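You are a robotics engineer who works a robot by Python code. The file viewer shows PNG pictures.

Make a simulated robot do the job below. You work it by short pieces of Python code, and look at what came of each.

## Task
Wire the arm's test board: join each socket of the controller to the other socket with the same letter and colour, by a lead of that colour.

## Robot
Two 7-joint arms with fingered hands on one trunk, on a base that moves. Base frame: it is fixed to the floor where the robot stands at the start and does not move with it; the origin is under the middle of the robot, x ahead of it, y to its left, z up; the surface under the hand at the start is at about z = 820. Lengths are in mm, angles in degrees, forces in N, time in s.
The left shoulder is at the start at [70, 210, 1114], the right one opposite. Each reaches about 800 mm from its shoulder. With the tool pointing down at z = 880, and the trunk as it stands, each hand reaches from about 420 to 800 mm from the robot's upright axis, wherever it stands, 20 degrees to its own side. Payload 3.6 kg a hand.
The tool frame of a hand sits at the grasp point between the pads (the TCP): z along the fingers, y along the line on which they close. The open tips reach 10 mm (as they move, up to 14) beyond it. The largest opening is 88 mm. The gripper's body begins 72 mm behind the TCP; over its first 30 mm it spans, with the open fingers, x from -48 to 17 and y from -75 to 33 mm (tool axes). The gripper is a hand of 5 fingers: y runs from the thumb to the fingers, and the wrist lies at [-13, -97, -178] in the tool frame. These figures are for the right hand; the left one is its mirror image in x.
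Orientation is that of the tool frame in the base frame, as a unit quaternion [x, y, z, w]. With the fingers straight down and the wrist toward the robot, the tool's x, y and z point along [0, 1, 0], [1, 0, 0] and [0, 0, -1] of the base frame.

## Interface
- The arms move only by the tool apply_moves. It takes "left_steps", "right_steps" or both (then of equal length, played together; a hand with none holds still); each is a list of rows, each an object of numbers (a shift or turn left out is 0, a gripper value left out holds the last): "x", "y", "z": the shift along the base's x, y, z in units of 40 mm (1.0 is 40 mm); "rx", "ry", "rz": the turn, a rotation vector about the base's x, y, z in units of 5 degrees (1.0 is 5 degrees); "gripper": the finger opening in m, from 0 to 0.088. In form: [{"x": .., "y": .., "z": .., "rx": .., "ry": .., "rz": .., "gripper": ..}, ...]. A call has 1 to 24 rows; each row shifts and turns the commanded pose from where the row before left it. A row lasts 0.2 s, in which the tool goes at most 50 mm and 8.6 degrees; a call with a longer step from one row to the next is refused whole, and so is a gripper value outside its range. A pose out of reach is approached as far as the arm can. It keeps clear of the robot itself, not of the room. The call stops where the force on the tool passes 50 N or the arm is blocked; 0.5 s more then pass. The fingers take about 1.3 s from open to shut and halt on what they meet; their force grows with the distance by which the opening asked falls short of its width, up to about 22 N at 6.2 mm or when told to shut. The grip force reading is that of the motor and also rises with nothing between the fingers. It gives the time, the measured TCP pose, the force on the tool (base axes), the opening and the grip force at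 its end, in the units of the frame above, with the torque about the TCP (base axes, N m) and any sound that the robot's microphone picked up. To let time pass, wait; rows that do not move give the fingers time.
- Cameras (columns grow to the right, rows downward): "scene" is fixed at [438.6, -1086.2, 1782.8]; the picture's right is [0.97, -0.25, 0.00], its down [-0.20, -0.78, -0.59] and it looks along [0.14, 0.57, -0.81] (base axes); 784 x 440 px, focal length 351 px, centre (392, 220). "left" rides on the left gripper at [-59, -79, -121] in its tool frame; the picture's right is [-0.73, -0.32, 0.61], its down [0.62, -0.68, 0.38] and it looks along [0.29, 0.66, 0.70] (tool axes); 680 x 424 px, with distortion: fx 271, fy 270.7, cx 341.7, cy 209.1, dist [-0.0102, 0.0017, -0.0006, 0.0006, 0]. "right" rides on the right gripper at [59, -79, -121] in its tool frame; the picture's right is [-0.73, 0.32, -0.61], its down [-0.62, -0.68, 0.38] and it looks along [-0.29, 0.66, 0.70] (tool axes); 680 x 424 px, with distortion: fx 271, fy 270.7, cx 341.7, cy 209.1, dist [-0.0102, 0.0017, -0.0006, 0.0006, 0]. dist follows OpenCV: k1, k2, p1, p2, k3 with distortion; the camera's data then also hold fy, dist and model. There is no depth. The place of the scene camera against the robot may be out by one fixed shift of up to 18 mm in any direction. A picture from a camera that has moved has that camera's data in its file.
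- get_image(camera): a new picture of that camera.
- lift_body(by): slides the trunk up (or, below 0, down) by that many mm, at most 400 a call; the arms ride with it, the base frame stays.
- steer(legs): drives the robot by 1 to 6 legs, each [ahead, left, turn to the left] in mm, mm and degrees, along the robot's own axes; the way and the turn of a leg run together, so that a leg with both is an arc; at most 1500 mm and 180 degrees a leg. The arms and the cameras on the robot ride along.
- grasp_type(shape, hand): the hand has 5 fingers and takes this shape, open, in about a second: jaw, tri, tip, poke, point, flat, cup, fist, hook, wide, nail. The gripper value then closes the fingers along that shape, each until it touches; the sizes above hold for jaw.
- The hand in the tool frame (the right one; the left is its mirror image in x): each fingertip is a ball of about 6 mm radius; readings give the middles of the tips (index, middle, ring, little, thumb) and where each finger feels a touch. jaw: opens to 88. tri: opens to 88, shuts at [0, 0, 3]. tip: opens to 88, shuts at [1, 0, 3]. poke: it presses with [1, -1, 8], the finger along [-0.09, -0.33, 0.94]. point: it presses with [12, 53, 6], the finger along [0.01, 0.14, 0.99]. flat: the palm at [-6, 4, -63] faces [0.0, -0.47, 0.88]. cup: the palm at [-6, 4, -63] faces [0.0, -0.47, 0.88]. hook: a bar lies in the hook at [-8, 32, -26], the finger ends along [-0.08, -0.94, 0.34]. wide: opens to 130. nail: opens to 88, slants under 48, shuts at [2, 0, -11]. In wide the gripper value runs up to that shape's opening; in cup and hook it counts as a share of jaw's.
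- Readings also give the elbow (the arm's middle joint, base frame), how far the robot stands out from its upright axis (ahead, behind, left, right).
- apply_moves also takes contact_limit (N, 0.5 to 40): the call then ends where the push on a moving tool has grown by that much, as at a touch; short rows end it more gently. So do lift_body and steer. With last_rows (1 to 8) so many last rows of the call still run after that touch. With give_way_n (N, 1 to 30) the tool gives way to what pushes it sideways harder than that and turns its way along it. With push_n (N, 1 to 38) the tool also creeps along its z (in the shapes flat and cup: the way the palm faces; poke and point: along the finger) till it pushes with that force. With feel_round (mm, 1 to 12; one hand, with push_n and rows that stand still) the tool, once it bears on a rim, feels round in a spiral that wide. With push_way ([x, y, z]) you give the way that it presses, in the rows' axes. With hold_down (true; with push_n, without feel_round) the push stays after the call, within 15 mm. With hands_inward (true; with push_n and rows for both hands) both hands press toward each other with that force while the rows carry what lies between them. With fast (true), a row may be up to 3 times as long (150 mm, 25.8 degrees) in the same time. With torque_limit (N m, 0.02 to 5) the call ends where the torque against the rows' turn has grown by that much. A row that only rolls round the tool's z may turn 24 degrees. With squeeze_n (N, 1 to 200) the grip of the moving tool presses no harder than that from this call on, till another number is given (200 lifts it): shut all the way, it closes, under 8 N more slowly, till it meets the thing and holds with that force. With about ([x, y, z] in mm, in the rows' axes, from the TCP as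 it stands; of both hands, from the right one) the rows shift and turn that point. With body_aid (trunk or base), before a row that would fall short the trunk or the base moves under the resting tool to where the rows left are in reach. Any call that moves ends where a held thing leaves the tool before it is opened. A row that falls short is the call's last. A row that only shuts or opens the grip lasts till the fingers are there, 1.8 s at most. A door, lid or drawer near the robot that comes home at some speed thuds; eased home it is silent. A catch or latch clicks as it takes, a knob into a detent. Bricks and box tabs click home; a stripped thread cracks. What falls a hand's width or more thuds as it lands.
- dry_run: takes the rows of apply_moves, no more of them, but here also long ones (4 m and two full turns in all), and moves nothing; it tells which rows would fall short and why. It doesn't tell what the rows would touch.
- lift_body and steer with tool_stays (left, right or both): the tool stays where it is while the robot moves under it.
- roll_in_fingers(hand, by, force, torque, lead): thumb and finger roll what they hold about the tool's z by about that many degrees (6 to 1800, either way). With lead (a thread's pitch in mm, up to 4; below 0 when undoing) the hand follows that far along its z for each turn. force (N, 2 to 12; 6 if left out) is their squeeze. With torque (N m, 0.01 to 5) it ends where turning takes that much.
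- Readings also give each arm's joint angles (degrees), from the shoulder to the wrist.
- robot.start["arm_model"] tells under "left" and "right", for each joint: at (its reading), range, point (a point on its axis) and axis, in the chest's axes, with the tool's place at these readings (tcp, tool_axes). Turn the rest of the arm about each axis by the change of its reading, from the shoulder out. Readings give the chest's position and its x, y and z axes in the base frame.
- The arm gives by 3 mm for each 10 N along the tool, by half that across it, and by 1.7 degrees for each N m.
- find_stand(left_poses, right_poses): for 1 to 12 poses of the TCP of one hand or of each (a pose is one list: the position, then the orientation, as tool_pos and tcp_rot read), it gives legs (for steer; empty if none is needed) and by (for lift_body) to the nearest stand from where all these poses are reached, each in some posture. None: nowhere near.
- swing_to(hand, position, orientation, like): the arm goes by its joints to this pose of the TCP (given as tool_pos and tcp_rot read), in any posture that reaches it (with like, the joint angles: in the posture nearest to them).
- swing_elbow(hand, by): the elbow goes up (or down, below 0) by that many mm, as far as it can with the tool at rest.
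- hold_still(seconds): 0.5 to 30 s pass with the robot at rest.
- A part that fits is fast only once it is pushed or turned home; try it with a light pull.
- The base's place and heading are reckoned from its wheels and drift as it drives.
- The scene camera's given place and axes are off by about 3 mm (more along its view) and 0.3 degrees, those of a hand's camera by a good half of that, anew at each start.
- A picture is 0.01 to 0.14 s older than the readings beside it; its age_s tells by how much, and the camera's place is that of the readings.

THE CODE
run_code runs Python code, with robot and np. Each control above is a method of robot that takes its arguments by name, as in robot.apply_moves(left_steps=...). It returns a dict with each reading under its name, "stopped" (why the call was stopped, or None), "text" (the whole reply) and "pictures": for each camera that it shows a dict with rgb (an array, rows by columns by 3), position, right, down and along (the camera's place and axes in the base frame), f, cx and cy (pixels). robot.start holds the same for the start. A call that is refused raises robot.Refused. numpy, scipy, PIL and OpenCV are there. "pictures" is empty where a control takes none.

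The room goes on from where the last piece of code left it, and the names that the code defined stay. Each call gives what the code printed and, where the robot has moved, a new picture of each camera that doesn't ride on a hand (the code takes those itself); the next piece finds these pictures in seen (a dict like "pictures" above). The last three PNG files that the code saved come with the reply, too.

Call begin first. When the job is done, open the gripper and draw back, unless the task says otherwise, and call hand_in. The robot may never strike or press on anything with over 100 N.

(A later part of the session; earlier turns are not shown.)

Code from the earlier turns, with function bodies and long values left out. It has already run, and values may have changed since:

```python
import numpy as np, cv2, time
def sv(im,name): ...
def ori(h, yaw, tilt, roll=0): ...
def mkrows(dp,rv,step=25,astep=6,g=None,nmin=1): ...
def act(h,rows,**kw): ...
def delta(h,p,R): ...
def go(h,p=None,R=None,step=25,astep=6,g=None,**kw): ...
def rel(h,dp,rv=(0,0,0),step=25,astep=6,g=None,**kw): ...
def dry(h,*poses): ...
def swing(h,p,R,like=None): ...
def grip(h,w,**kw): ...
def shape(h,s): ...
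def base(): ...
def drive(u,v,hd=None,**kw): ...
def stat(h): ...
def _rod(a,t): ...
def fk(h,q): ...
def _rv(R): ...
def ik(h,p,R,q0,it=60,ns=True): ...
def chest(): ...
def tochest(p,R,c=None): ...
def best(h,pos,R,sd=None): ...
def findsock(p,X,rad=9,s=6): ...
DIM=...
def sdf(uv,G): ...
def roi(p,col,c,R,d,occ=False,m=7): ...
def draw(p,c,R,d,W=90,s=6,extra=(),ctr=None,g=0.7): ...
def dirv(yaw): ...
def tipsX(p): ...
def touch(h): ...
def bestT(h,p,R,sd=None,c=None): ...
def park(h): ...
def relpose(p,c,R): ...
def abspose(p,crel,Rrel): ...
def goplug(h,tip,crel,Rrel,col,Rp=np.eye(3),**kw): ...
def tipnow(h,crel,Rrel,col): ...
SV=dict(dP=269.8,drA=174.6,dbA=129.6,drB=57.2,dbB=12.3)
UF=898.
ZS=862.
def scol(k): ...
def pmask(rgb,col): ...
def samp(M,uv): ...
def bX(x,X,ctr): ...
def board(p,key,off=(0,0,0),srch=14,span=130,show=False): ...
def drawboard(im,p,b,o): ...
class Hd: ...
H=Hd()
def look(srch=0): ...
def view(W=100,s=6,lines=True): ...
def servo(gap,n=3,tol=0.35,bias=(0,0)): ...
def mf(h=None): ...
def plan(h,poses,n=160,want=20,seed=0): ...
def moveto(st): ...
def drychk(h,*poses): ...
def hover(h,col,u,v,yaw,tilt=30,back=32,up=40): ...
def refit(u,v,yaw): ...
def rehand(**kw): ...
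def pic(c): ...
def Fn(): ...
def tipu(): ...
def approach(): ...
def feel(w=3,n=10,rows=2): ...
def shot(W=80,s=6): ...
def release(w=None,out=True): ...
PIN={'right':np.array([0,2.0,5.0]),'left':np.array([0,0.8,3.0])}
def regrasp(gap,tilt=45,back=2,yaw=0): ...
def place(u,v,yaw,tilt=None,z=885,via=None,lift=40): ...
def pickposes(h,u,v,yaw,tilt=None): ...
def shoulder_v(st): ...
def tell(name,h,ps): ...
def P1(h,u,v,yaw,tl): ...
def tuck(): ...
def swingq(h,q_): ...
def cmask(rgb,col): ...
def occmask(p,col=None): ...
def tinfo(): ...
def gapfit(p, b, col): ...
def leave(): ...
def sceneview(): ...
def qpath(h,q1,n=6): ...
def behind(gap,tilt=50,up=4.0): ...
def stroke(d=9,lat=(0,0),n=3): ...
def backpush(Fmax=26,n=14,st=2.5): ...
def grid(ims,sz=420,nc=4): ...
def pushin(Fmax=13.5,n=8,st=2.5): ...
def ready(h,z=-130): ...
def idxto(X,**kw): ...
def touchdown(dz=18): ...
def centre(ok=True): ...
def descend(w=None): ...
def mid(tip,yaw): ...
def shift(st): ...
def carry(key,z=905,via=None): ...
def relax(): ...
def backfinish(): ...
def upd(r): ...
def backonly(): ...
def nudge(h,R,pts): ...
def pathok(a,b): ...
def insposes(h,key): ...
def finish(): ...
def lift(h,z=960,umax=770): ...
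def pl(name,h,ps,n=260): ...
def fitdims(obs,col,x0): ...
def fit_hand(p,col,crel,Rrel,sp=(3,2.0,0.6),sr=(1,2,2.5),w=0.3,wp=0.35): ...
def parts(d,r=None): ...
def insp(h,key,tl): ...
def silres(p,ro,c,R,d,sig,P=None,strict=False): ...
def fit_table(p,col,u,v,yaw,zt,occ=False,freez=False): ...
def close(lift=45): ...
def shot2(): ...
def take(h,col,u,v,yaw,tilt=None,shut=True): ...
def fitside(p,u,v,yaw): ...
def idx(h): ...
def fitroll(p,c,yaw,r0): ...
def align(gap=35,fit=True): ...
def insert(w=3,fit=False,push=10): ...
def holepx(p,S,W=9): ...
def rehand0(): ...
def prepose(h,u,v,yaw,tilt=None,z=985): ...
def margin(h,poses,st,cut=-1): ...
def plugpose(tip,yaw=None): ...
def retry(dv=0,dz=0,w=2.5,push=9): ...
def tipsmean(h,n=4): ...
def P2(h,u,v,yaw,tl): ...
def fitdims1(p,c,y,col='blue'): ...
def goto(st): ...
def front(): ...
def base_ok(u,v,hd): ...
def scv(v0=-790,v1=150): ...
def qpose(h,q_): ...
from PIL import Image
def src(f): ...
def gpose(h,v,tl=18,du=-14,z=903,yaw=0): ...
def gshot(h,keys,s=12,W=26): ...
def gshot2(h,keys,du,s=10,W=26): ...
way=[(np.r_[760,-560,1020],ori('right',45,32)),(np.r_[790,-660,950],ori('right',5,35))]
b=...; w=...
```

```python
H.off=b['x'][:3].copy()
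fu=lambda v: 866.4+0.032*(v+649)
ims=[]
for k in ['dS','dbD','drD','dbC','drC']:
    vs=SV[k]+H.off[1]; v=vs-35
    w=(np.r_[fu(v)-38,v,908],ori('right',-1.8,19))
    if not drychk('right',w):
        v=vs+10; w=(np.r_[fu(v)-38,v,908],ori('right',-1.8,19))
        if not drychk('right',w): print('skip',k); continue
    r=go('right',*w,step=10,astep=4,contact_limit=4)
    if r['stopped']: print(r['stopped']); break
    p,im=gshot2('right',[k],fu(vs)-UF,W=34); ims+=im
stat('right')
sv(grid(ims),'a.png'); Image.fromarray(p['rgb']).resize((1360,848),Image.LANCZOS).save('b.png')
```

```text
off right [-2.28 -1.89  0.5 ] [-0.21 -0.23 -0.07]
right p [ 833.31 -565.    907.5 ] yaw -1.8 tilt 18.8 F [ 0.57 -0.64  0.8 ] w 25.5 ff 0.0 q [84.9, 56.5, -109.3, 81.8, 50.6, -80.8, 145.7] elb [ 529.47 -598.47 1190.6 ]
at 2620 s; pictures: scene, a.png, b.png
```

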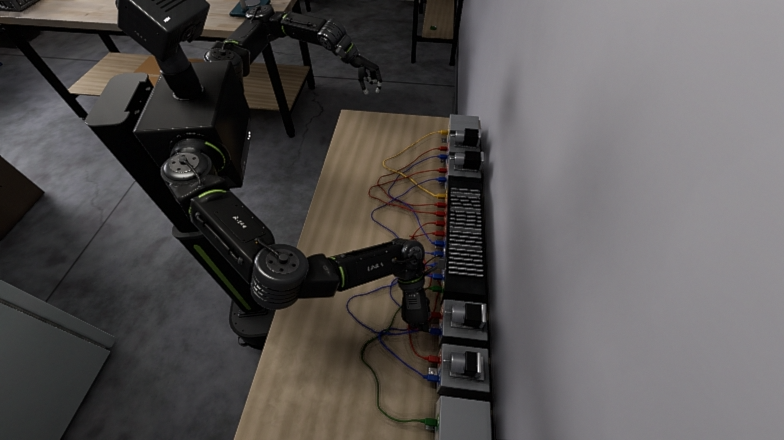

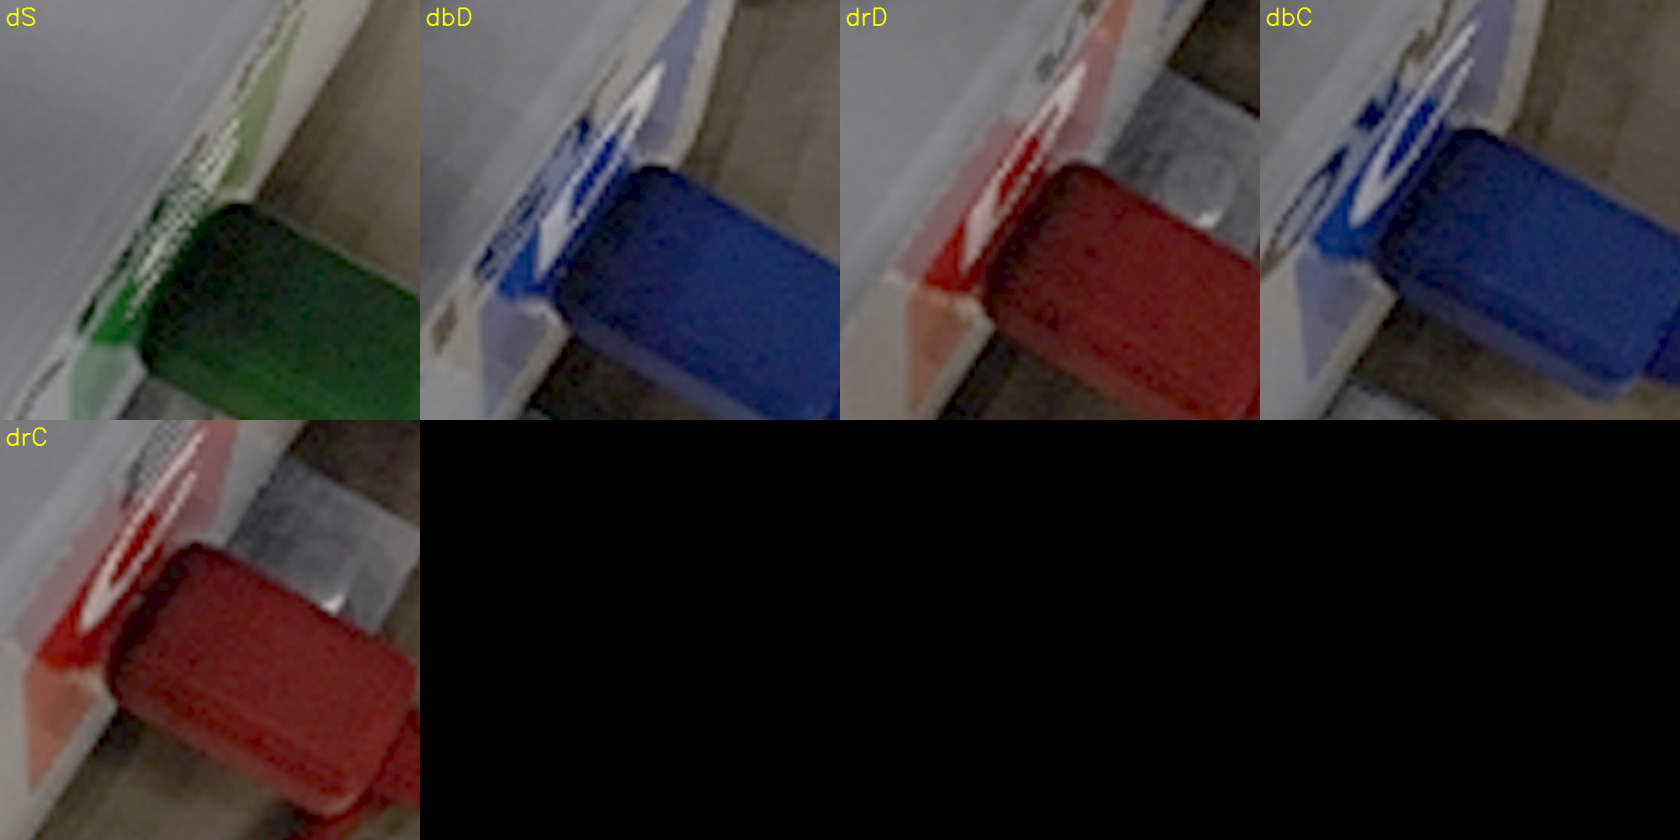

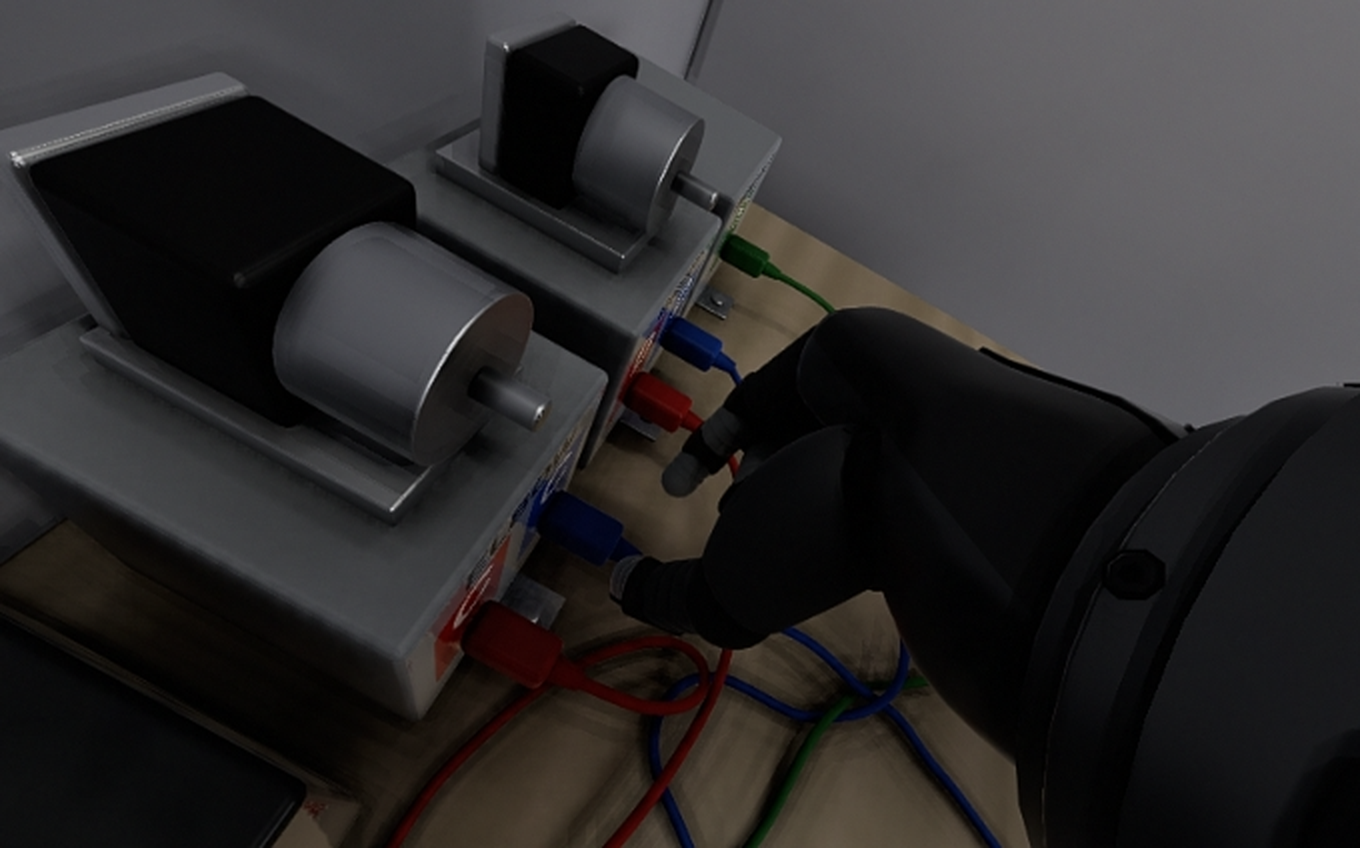

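```python
ims=[]
rel('right',(14,0,3),step=5,contact_limit=4)
vs=SV['drC']+H.off[1]
p,im=gshot2('right',['drC','dbC'],fu(vs)-UF,W=30); ims+=im
rel('right',(0,-12,0),step=5,contact_limit=4)
p,im=gshot2('right',['drC','dbC'],fu(vs)-UF,W=30); ims+=im
sv(grid(ims),'a.png')
```

```text
at 2622 s; pictures: scene, a.png
```

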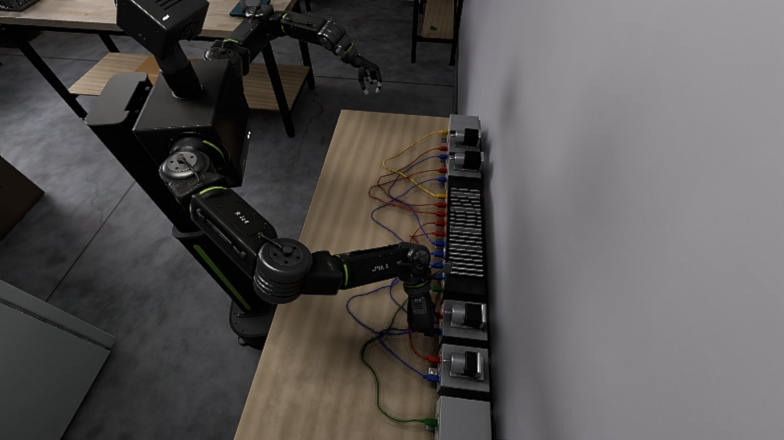

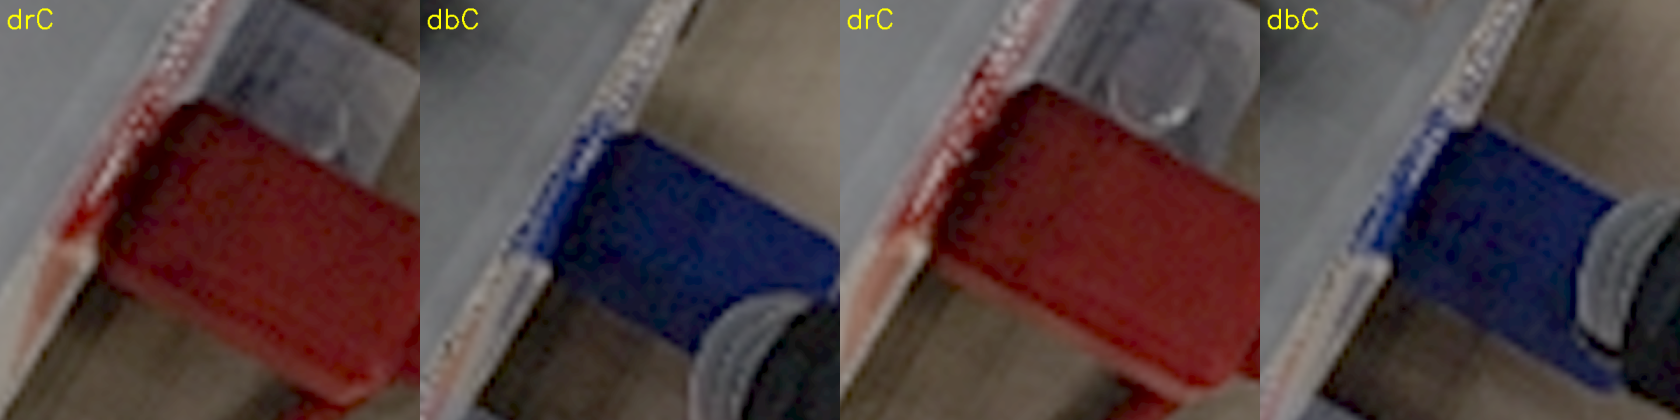

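```python
def repush(key,col,gap,h='right',Fmax=15):
    H.h,H.col,H.key,H.gap=h,col,key,gap; H.ims=[]
    S=np.array([UF,SV[key],ZS])+H.off
    w=(S+[-75,0,48],ori(h,0,35))
    if not drychk(h,w): return False
    r=go(h,*w,step=12,astep=4,contact_limit=5)
    if r['stopped']: print(r['stopped']); return False
    H.p=pic(h); b=board(H.p,key,H.off,10); H.off=b['x'][:3].copy(); print('  S',b['S'],b['n'],round(b['rms'],2),'gapfit',gapfit(H.p,b,col))
    if b['n']<35 or b['rms']>0.7: return False
    if not behind(gap): return False
    H.ims.append(H.im2); sv(grid(H.ims),'a.png'); return True
def repush2(Fmax=15):
    s=backpush(Fmax=Fmax,n=8,st=2.5); H.ims.append(shot(100,5)); leave(); H.ims.append(H.im4); print('snap',s); sv(grid(H.ims),'a.png')
rel('right',(-25,0,8),step=8,contact_limit=5)
H.off[0]=fu(SV['drC']+H.off[1])-UF
print(repush('drC','red',0.5))
```

```text
S [ 872.04 -534.58  857.18] 58 0.45 gapfit 2.75
  DRY: right hand would fall short: row 1, 2 (row 1: joint 6, 7 at its end (1 is at the shoulder); short by 36.0 mm and 16.0 degrees; another posture of the arm reaches the last pose; with body_aid the robot looks for a place from which the rows are in reach)
  DRY: right hand would fall short: row 1 (row 1: joint 6, 7 at its end (1 is at the shoulder); short by 36.0 mm and 10.0 degrees; another posture of the arm reaches the last pose; with body_aid the robot looks for a place from which the rows are in reach)
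  tips [1.  4.6 1.6] [-0.5 -4.4  0.8] 0.1 tilt 40
  behind: off by [0.19 0.53 0.44] n 44
True
at 2640 s; pictures: scene, a.png
```

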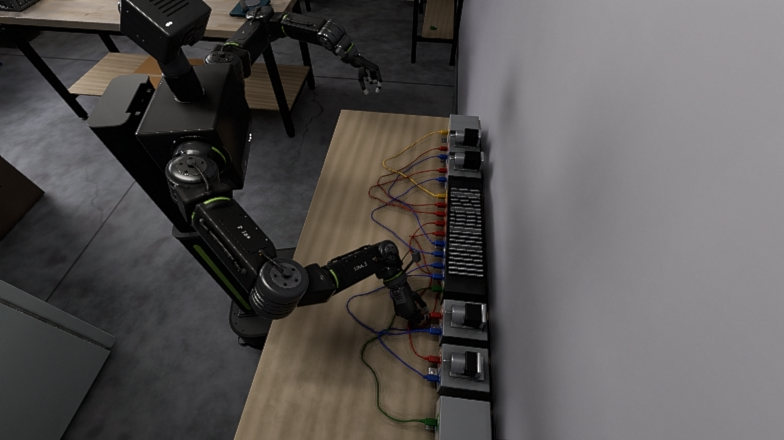

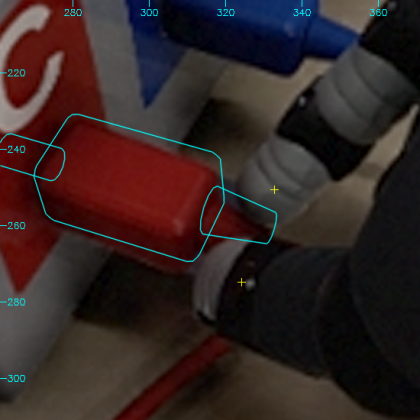

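```python
repush2(14)
```

```text
[8.8 0.3 0. ] F [-0.2 -0.7  0.2] skew 1.5  
    [ 9.6 -0.1  0.4] F [-1.9  0.   0.4] skew 1.4  
    [11.  -0.4  0.9] F [-6.   0.5  0.7] skew 1.3  
    [11.6 -1.9  1.3] F [-10.7   0.2   0.7] skew 1.3  
    [12.3 -2.4  1.1] F [-16.2  -0.1   2.2] skew 0.7  
  off right [-2.94  2.81  1.38] [-0.29 -0.36 -0.35]
  gap 5.5
snap None
at 2649 s; pictures: scene, a.png
```

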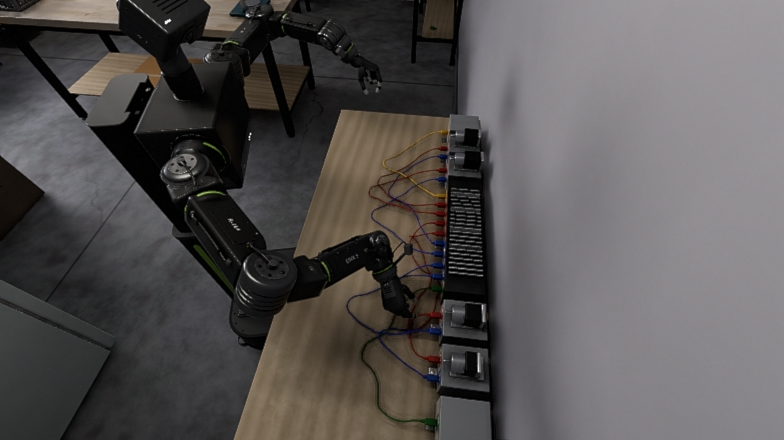

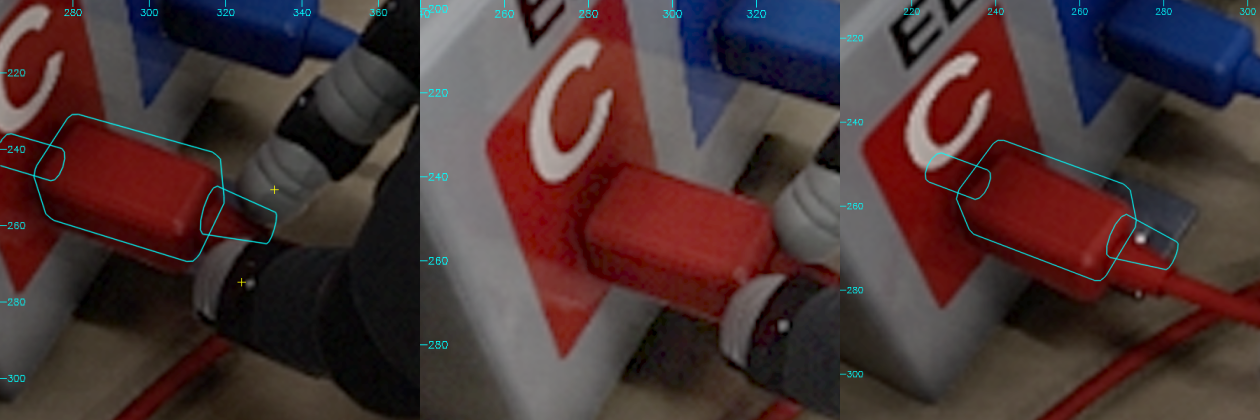

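```python
vs=SV['drC']+H.off[1]; v=vs-35; uf=UF+H.off[0]
w=(np.r_[uf-30,v,910],ori('right',-1.8,19))
if drychk('right',w):
    r=go('right',*w,step=10,astep=4,contact_limit=4); print(r['stopped'])
    p,ims=gshot2('right',['drC','dbC'],uf-UF,W=30)
    sv(grid(ims),'a.png')
```

```text
off right [ 1.12 -3.06 -0.7 ] [ 0.29 -0.02  0.24]
None
at 2652 s; pictures: scene, a.png
```

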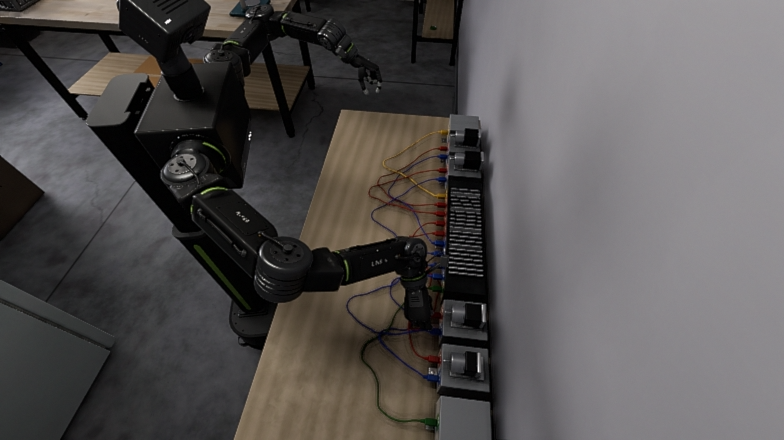

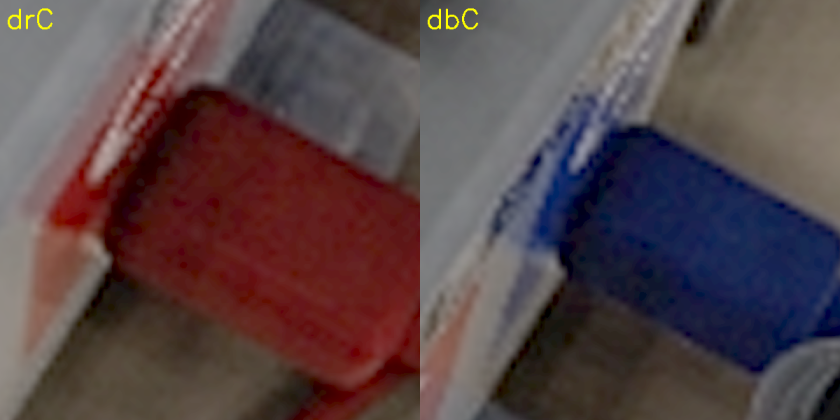

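```python
r=rel('right',(-45,0,45),step=12,contact_limit=5); print(r['stopped'])
go('right',np.r_[770,-580,1000],ori('right',25,30),step=20,astep=5)
ready('right')
print(pathok(base(),(160,45,16)))
moveto((160,45,16))
way=[(np.r_[730,-330,1020],ori('right',45,32)),(np.r_[780,-415,950],ori('right',3,35))]
if drychk('right',*way):
    for w in way: r=go('right',*w,step=25,astep=6)
    stat('right')
    p=pic('right')
    b=board(p,'cbD',[-20,-44,-4],16); print(b)
    Image.fromarray(p['rgb']).resize((1360,848),Image.LANCZOS).save('b.png')
```

```text
None
right p [ 724.09 -369.9  1080.8 ] yaw 89.4 tilt 25.0 F [ 0.76 -0.02  0.5 ] w 24.7 ff 0.0 q [113.5, 79.5, -106.8, 123.7, 76.0, -54.0, 69.1] elb [ 430.79 -672.8  1222.2 ]
True
  base [155.6  43.6  16.3]
right p [ 779.23 -414.13  949.5 ] yaw 3.1 tilt 35.2 F [ 0.35 -0.62 -0.5 ] w 24.7 ff 0.1 q [98.1, 87.7, -119.5, 98.1, 33.5, -66.6, 148.0] elb [ 406.93 -423.63 1194.2 ]
{'x': array([-17.94, -46.2 ,  -6.48,   0.08,   0.07,  -1.32,  -0.19]), 'S': array([ 880.06, -419.46,  855.52]), 'n': 77, 'rms': np.float64(0.38171151821365623), 'ctr': array([ 898.  , -373.26,  862.  ]), 'key': 'cbD'}
at 2666 s; pictures: scene, b.png
```

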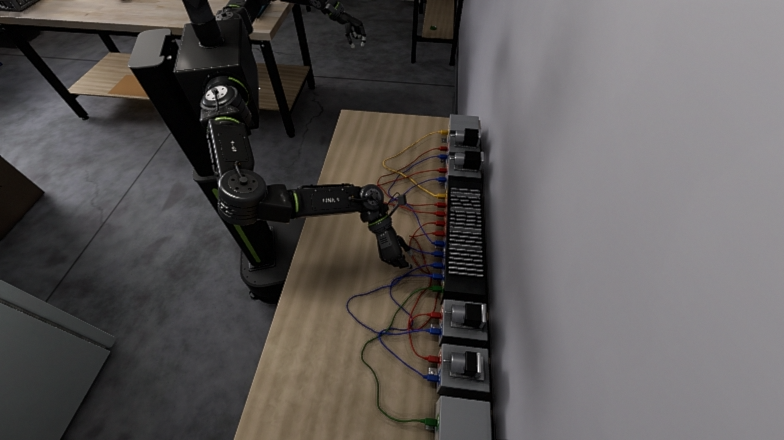

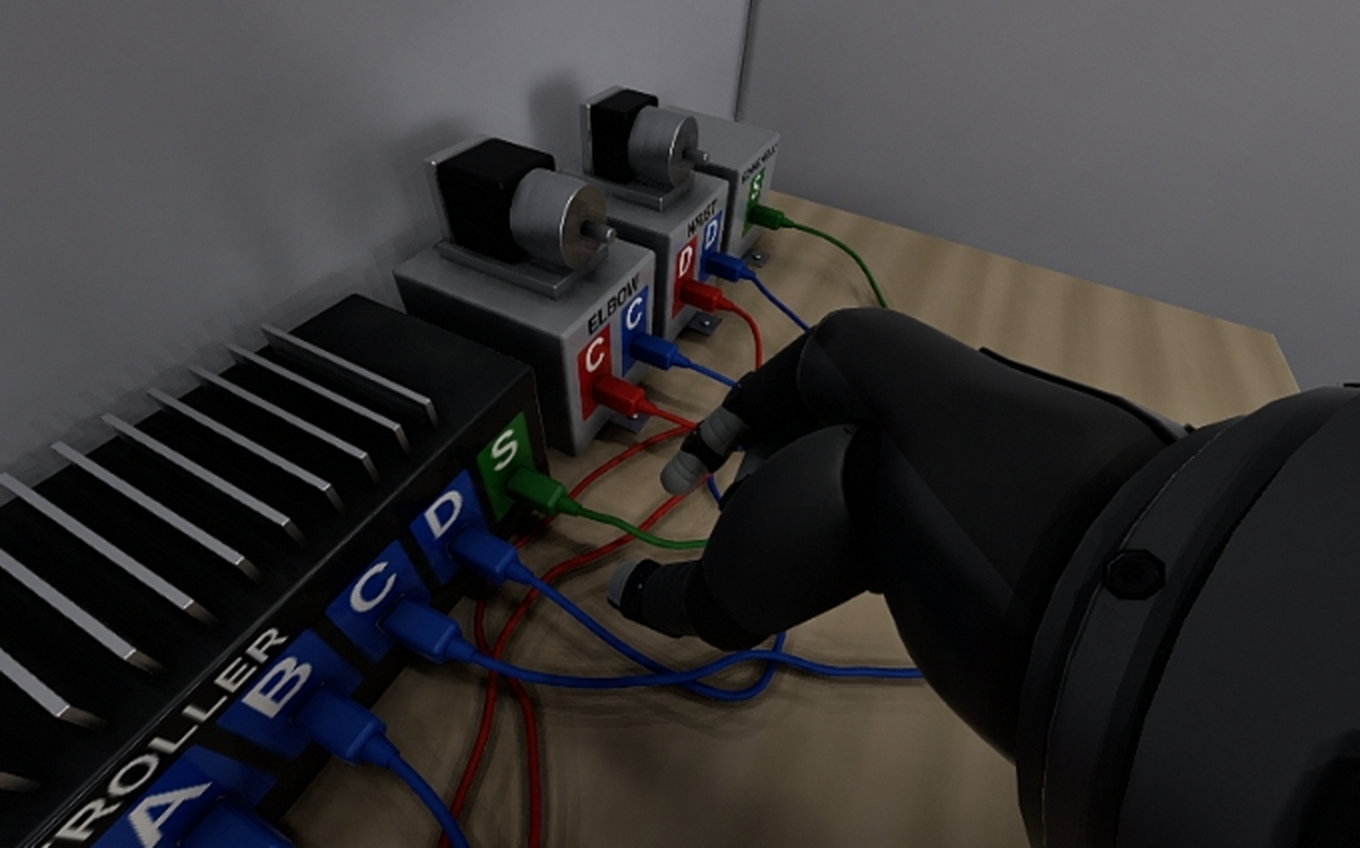

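```python
H.off=b['x'][:3].copy()
print(repush('cbD','blue',1.0))
```

```text
S [ 876.11 -418.95  858.11] 56 0.39 gapfit -1.5
  tips [0.1 6.7 3.6] [ 0.  -7.   2.1] 0.0 tilt 50
  behind: off by [-1.91 -0.08  0.12] n 107
True
at 2677 s; pictures: scene, a.png
```

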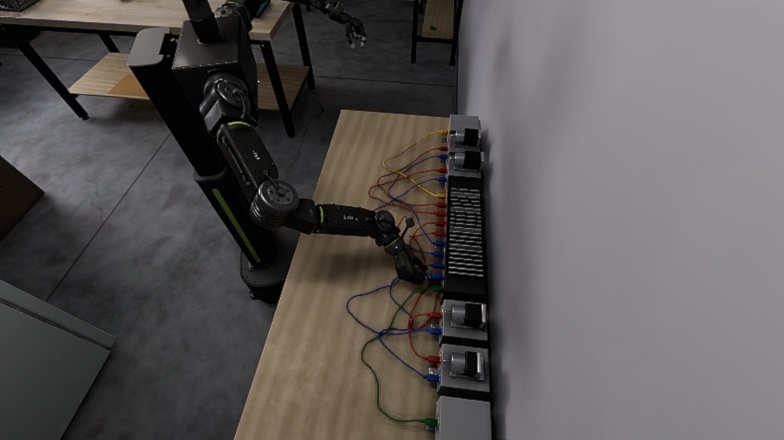

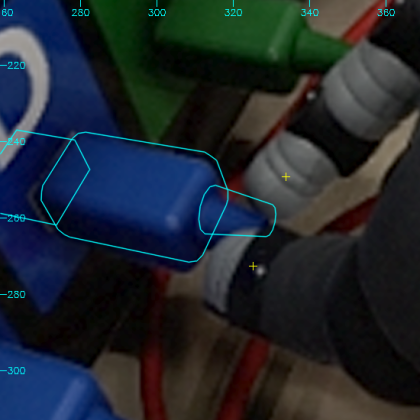

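```python
repush2(16)
```

```text
[ 9.5 -0.6 -0.6] F [-0.6 -0.8 -0.4] skew 0.1  
    [12.4 -0.7 -0.2] F [-1.2  0.4 -1.1] skew 0.1  
    [13.8 -2.   0.3] F [-3.8  0.3 -0.1] skew 0.2  
    [13.6 -3.  -1. ] F [-10.2  -0.7  -0.4] skew 0.9  
    [17.  -2.2  1.2] F [-9.5 -1.7  2.4] skew 3.9  
    [16.9 -3.4  1.3] F [-13.   -0.1   0.3] skew 2.9  
    [18.8 -1.9  1.3] F [-15.    0.2  -0.6] skew 4.0  
  gap 0.25
snap None
at 2688 s; pictures: scene, a.png
```

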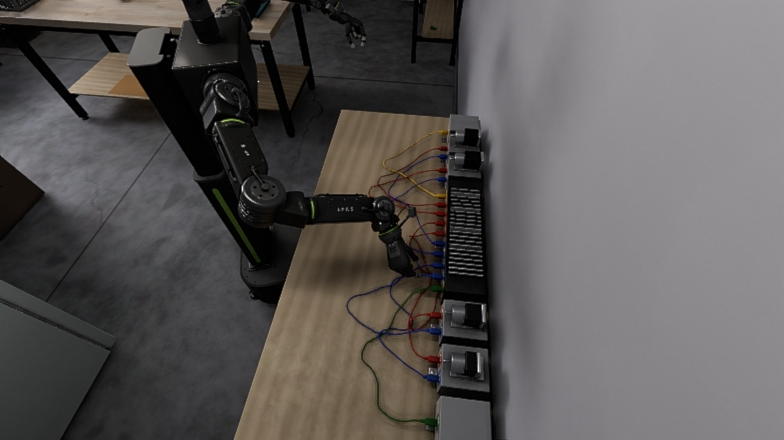

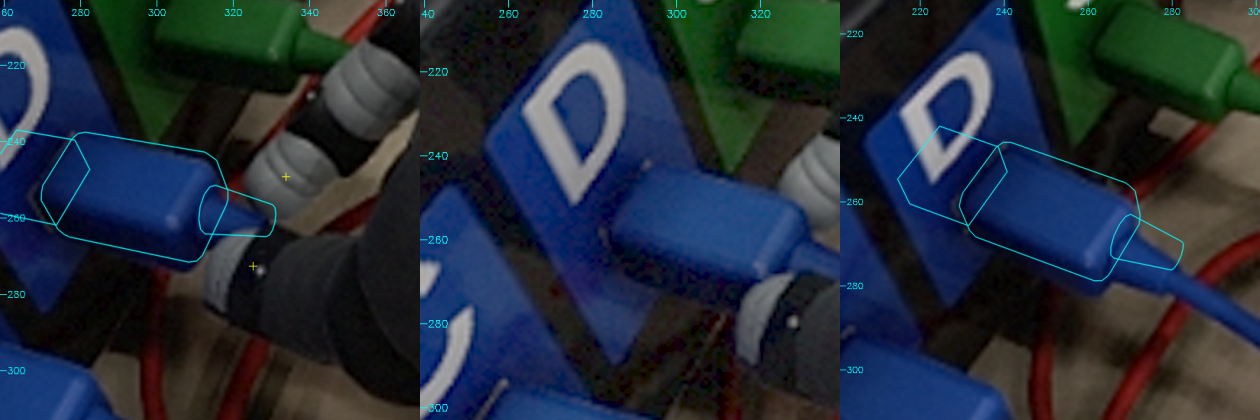

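```python
print(repush('cbC','blue',1.0))
```

```text
S [ 881.22 -381.54  857.99] 122 0.22 gapfit 0.75
  tips [1.6 5.5 1.9] [ 0.  -6.9  1.5] 0.1 tilt 50
  behind: off by [-1.19 -0.22  0.06] n 113
True
at 2696 s; pictures: scene, a.png
```

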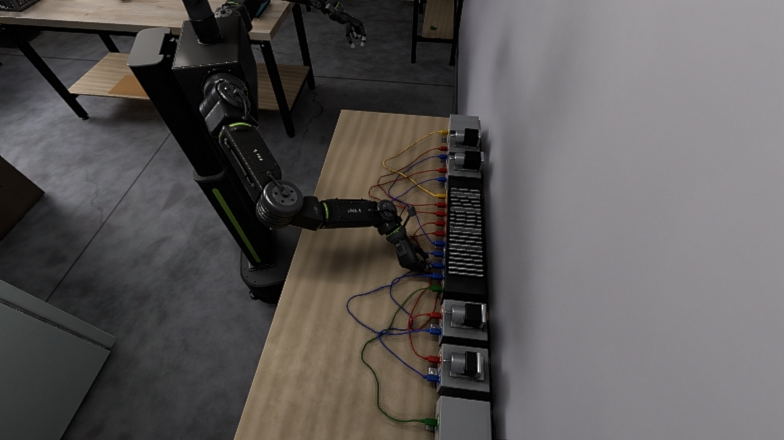

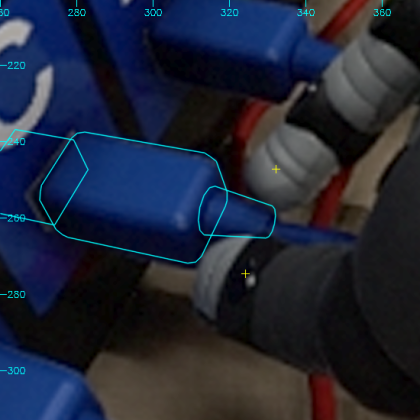

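```python
repush2(16); keep=list(H.ims)
uf=UF+H.off[0]; ims=[]
for k in ['cbD','cbC','cbB']:
    vs=SV[k]+H.off[1]; v=vs-45; uk=uf+0.025*(SV[k]-SV['cbC'])
    w=(np.r_[uk-28,v,910],ori('right',-1.5,19))
    if not drychk('right',w): continue
    r=go('right',*w,step=10,astep=4,contact_limit=4)
    if r['stopped']: print(r['stopped']); break
    p,im=gshot2('right',[k],uk-UF,W=30); ims+=im
sv(grid(keep+ims),'a.png')
```

```text
[10.6 -1.4  1. ] F [0.6 0.7 0.4] skew 1.9  
    [12.1 -1.9  1.2] F [-1.7 -0.6 -0.6] skew 1.9  
    [12.2 -1.1  2. ] F [-5.1 -0.5  0. ] skew 1.9  
    [13.6 -2.9  2.3] F [-7.9 -1.3  0.5] skew 0.9  
    [20.9 -1.1  0.1] F [-0.3 -0.4  0.2] skew 0.5  
STOPPED stopped in row 4 (right hand): the held thing left the tool; the commanded pose is now the measured one
  gap -1.25
snap None
at 2713 s; pictures: scene, a.png
```

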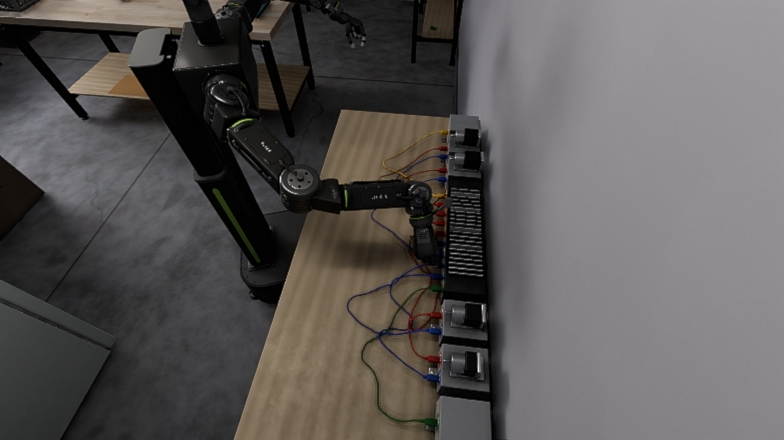

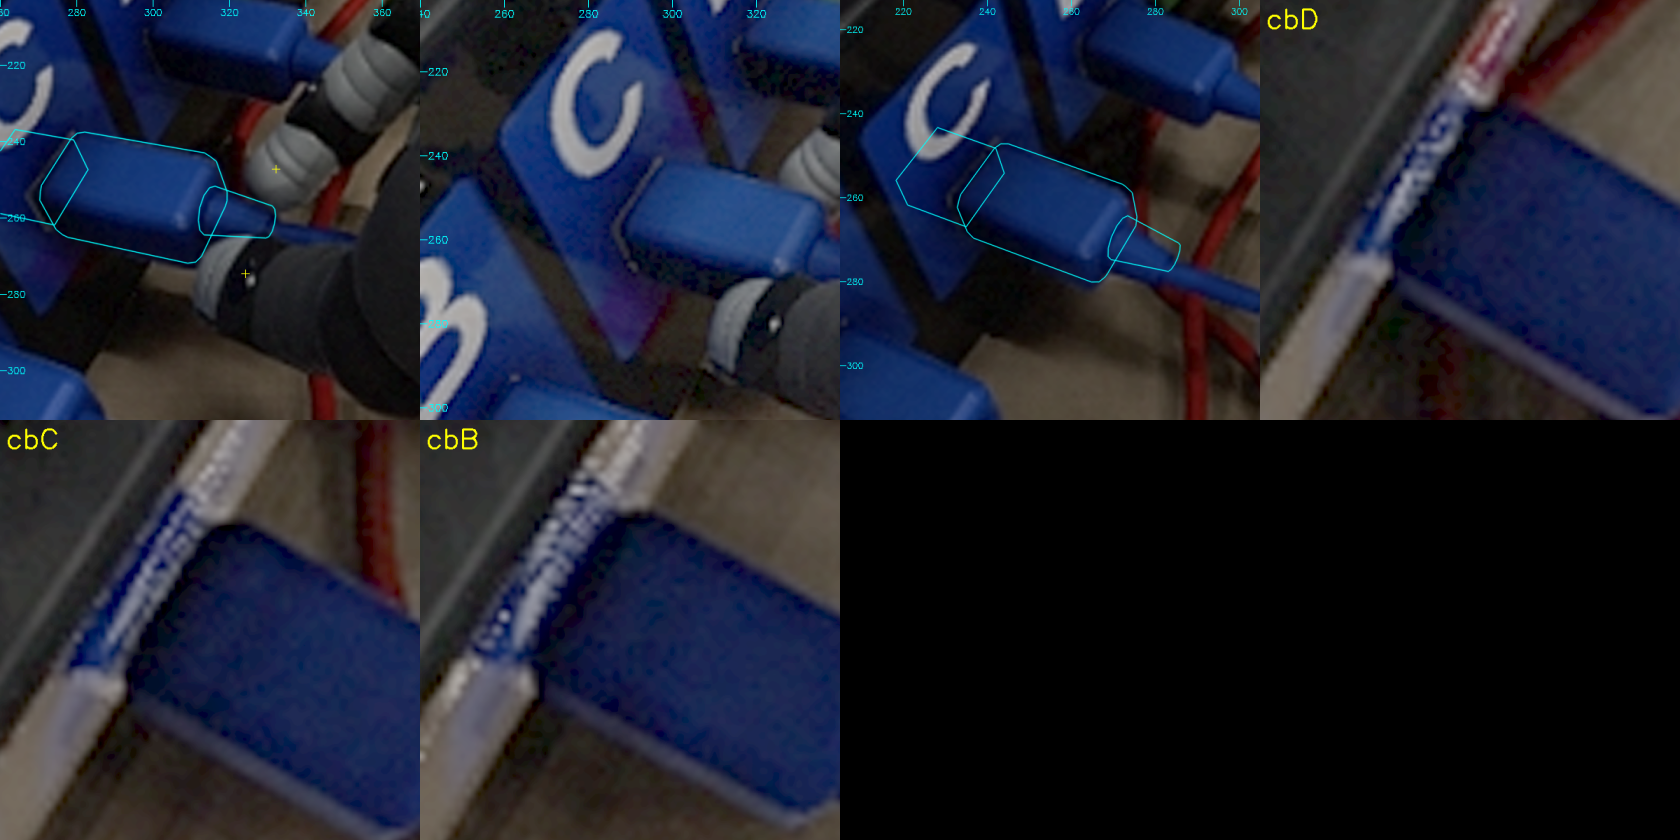

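```python
rel('right',(-25,0,8),step=8,contact_limit=5)
ok=repush('cbC','blue',1.5); print(ok)
if ok:
    rel('right',(0,-0.8,-0.5),step=1)
    p=pic('right'); b=board(p,'cbC',H.off,0); print(p['tp']+p['tR']@PIN['right']-b['S'], p['tips'][[0,4]])
    im=draw(p,b['S']-[1+DIM['blue']['L']/2,0,0],np.eye(3),DIM['blue'],110,5,tipsX(p),ctr=b['S']-[1+DIM['blue']['L'],0,0])
    sv(grid([H.im2,im]),'a.png')
```

```text
S [ 880.39 -382.21  857.62] 121 0.22 gapfit 0.5
  tips [0.2 6.7 2.9] [ 0.  -8.3  2.4] 0.0 tilt 50
  behind: off by [ 0.51 -0.25 -0.46] n 113
True
[-37.55   0.88   2.9 ] [[  1.2   9.8   2.7]
 [  0.2 -10.5   1.8]]
at 2725 s; pictures: scene, a.png
```

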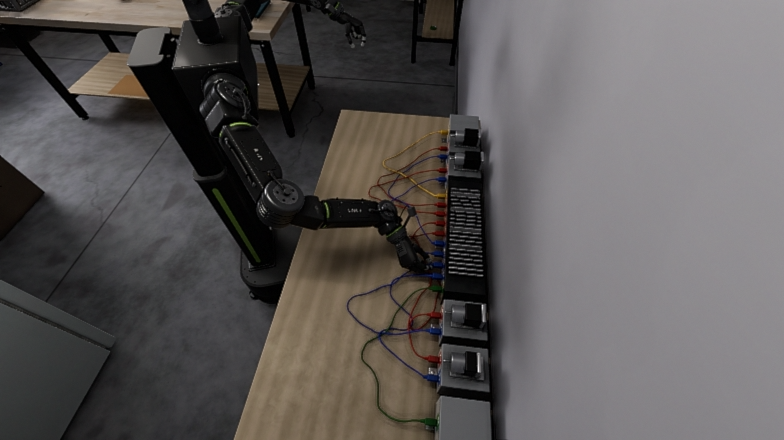

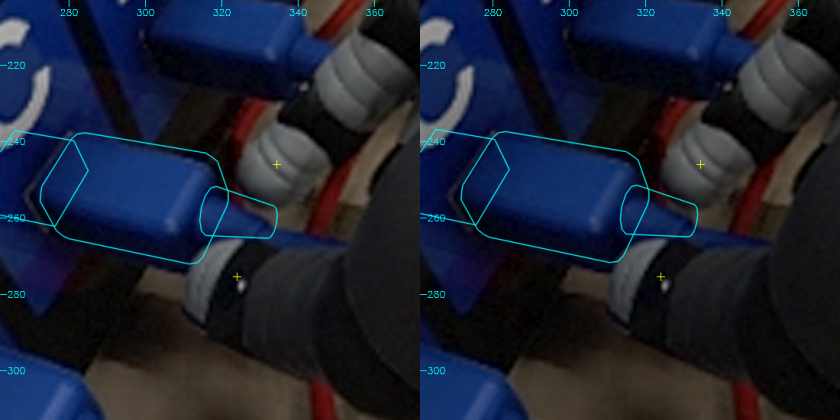

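```python
stat('right')
rel('right',(-2,0,0),step=2)
grip('right',4.6); r=upd(robot.hold_still(seconds=1.0)); stat('right'); print(r['right_fingertips'][0],r['right_fingertips'][4],r['right_touch'])
p=pic('right'); b=board(p,'cbC',H.off,0); print(p['tp']+p['tR']@PIN['right']-b['S'], p['tips'][[0,4]])
im=draw(p,b['S']-[1+DIM['blue']['L']/2,0,0],np.eye(3),DIM['blue'],110,5,tipsX(p),ctr=b['S']-[1+DIM['blue']['L'],0,0])
sv(grid([H.im2,im]),'a.png')
```

```text
right p [ 840.52 -378.4   866.1 ] yaw 0.1 tilt 50.0 F [ 0.11 -0.82 -1.6 ] w 8.5 ff 0.1 q [43.1, 68.2, -72.4, 79.2, 9.3, -61.7, 171.7] elb [ 456.82 -374.43 1116.6 ]
right p [ 838.1  -378.81  865.2 ] yaw 0.1 tilt 50.0 F [-0.53  0.54  0.8 ] w 4.2 ff 0.1 q [42.9, 68.6, -72.3, 79.8, 9.3, -61.9, 171.9] elb [ 457.44 -372.47 1118.1 ]
Traceback (most recent call last):
  File "code280", line 3, in <module>
    grip('right',4.6); r=upd(robot.hold_still(seconds=1.0)); stat('right'); print(r['right_fingertips'][0],r['right_fingertips'][4],r['right_touch'])
                                                                                                                                    ~^^^^^^^^^^^^^^^
KeyError: 'right_touch'
at 2727 s; pictures: scene
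```

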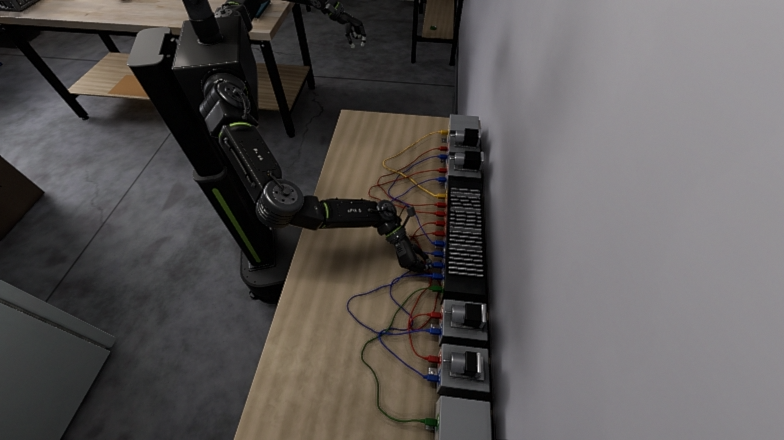

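```python
p=pic('right'); b=board(p,'cbC',H.off,0); print(p['tp']+p['tR']@PIN['right']-b['S'], p['tips'][[0,4]])
im=draw(p,b['S']-[1+DIM['blue']['L']/2,0,0],np.eye(3),DIM['blue'],110,5,tipsX(p),ctr=b['S']-[1+DIM['blue']['L'],0,0])
sv(grid([H.im2,im]),'a.png')
```

```text
[-39.6    0.75   3.17] [[ 1.3  7.7  2.8]
 [-0.2 -9.8  3. ]]
at 2727 s; pictures: a.png
```

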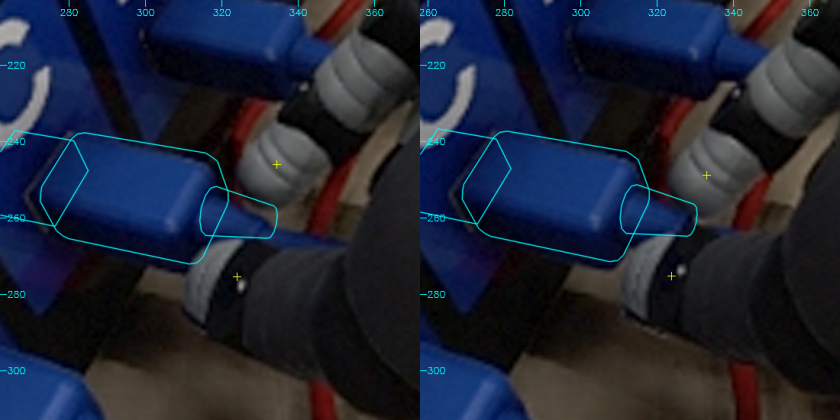

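```python
rel('right',(1.5,0,-1.0),step=1)
grip('right',1.2); r=upd(robot.hold_still(seconds=0.6)); stat('right'); print(r['right_fingertips'][0],r['right_fingertips'][4],r.get('right_touch'))
H.F0=mf(); H.snap=None
for i in range(7):
    stroke(2.0,n=1); F=Fn()-H.F0
    if -F[0]>14 or (tipu()-H.S)[0]>DIM['blue']['pl']+6: break
stat('right'); H.ims=[shot(100,5)]; sv(grid(H.ims),'a.png')
```

```text
right p [ 840.22 -378.73  864.8 ] yaw 0.2 tilt 50.0 F [-1.27 -0.6  -0.2 ] w 0.1 ff 21.8 q [42.9, 68.4, -72.3, 79.4, 9.2, -61.8, 171.9] elb [ 456.14 -375.45 1116.9 ]
[1.7, 7.3, 3.9] [0.0, -6.6, 2.8] [[1.8, 4.3, 5.5], None, None, None, [0.2, -2.3, 4.0]]
    [ 7.1  0.  -0.5] F [-4.3  0.2 -0.5] skew 1.9  
    [ 7.4  0.1 -0.9] F [-7.5  0.  -0.1] skew 1.9  
    [ 7.1 -0.7  1. ] F [-8.6 -0.9  3.6] skew 4.3  
    [ 7.2 -0.2  1.1] F [-11.6   0.4   4. ] skew 3.4  
    [ 7.2 -0.9  1.2] F [-16.4   1.3   4.4] skew 3.4  
right p [ 840.86 -379.56  866.5 ] yaw 0.1 tilt 49.9 F [-17.9    0.72   5.1 ] w 0.1 ff 4.8 q [43.5, 67.3, -72.0, 77.5, 9.8, -61.4, 170.4] elb [ 462.6  -373.56 1113.  ]
at 2733 s; pictures: scene, a.png
```

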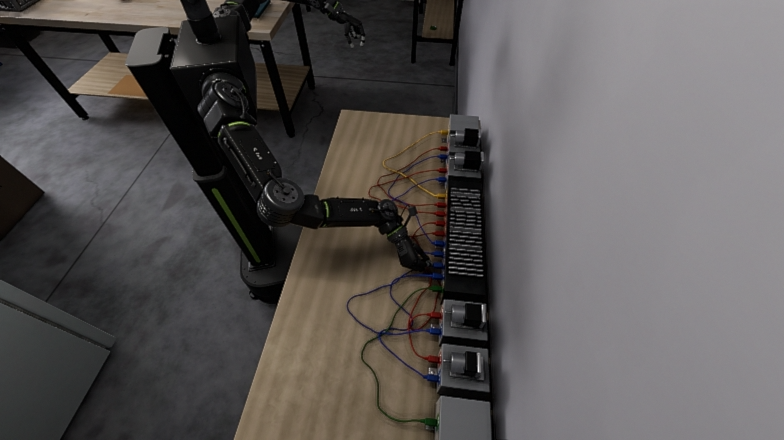

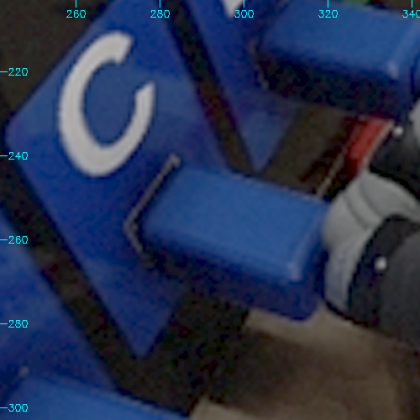

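```python
rel('right',(0,0,0.8),step=1); print(mf()-H.F0)
H.ims.append(shot(100,5))
for i in range(3):
    F=mf()-H.F0
    if -F[0]>22: break
    stroke(1.5,n=1)
    if (tipu()-H.S)[0]>DIM['blue']['pl']+5: break
stat('right'); H.ims.append(shot(100,5)); sv(grid(H.ims),'a.png')
```

```text
[-17.04   0.96   3.12]
    [7.6 0.7 2.9] F [-20.9   1.2   2.2] skew 3.4  
    [7.7 1.  3.2] F [-23.5   1.    3.2] skew 3.3  
right p [ 841.53 -377.69  868.8 ] yaw -0.0 tilt 49.8 F [-24.14   0.21   4.4 ] w 0.1 ff 4.6 q [43.8, 67.1, -71.8, 77.2, 10.2, -61.4, 169.7] elb [ 460.77 -369.45 1114.7 ]
at 2736 s; pictures: scene, a.png
```

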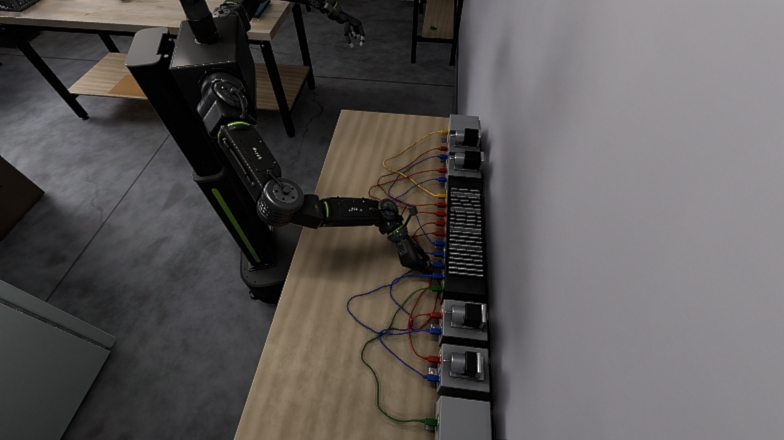

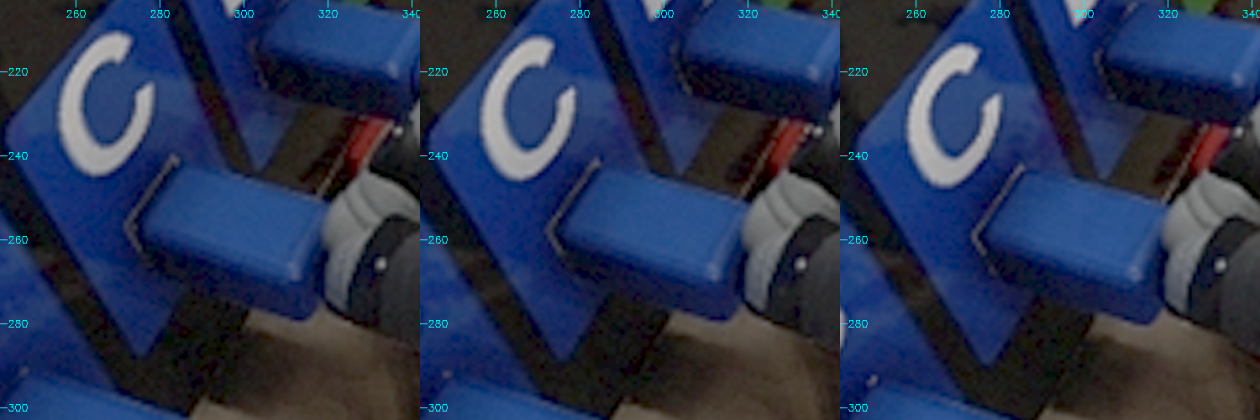

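```python
for i in range(10):
    F=mf()-H.F0; print(np.round(F,1),end=' ')
    if -F[0]<4: break
    rel('right',(-min(2.5,-F[0]*0.25),0,0),step=2.5)
grip('right',16); stat('right')
rel('right',(-5,0,0)); r=rel('right',(-5,0,22),step=6,contact_limit=5); print(r['stopped'])
uf=UF+H.off[0]; ims=[]
for k in ['cbD','cbC','cbB']:
    vs=SV[k]+H.off[1]; v=vs-45; uk=uf+0.025*(SV[k]-SV['cbC'])
    w=(np.r_[uk-27,v,908],ori('right',-1.5,19))
    if k=='cbD': go('right',np.r_[uk-60,v+30,912],ori('right',0,33),step=10,astep=4,g=25)
    if not drychk('right',w): continue
    r=go('right',*w,step=10,astep=4,contact_limit=4)
    if r['stopped']: print(r['stopped']); break
    acc=[gshot2('right',[k],uk-UF,W=24,s=12)[1][0].astype(float) for j in range(4)]
    ims.append(np.mean(acc,0).astype(np.uint8))
sv(grid(ims,550),'a.png')
```

```text
[-23.1   0.4   3.6] [-18.1   1.6   4.5] [-11.5   0.4   5.2] [-8.6 -0.7  4.6] [-4.6 -0.5  4.6] [-1.6  0.1  4.1] right p [ 839.94 -378.31  867.  ] yaw 0.2 tilt 49.9 F [ 0.7  -0.15  0.9 ] w 16.3 ff 0.0 q [42.7, 68.2, -71.5, 79.2, 9.3, -61.8, 171.1] elb [ 455.19 -373.03 1114.2 ]
None
  off right [-1.41 -2.91  0.4 ] [-0.1   0.09 -0.03]
at 2754 s; pictures: scene, a.png
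```

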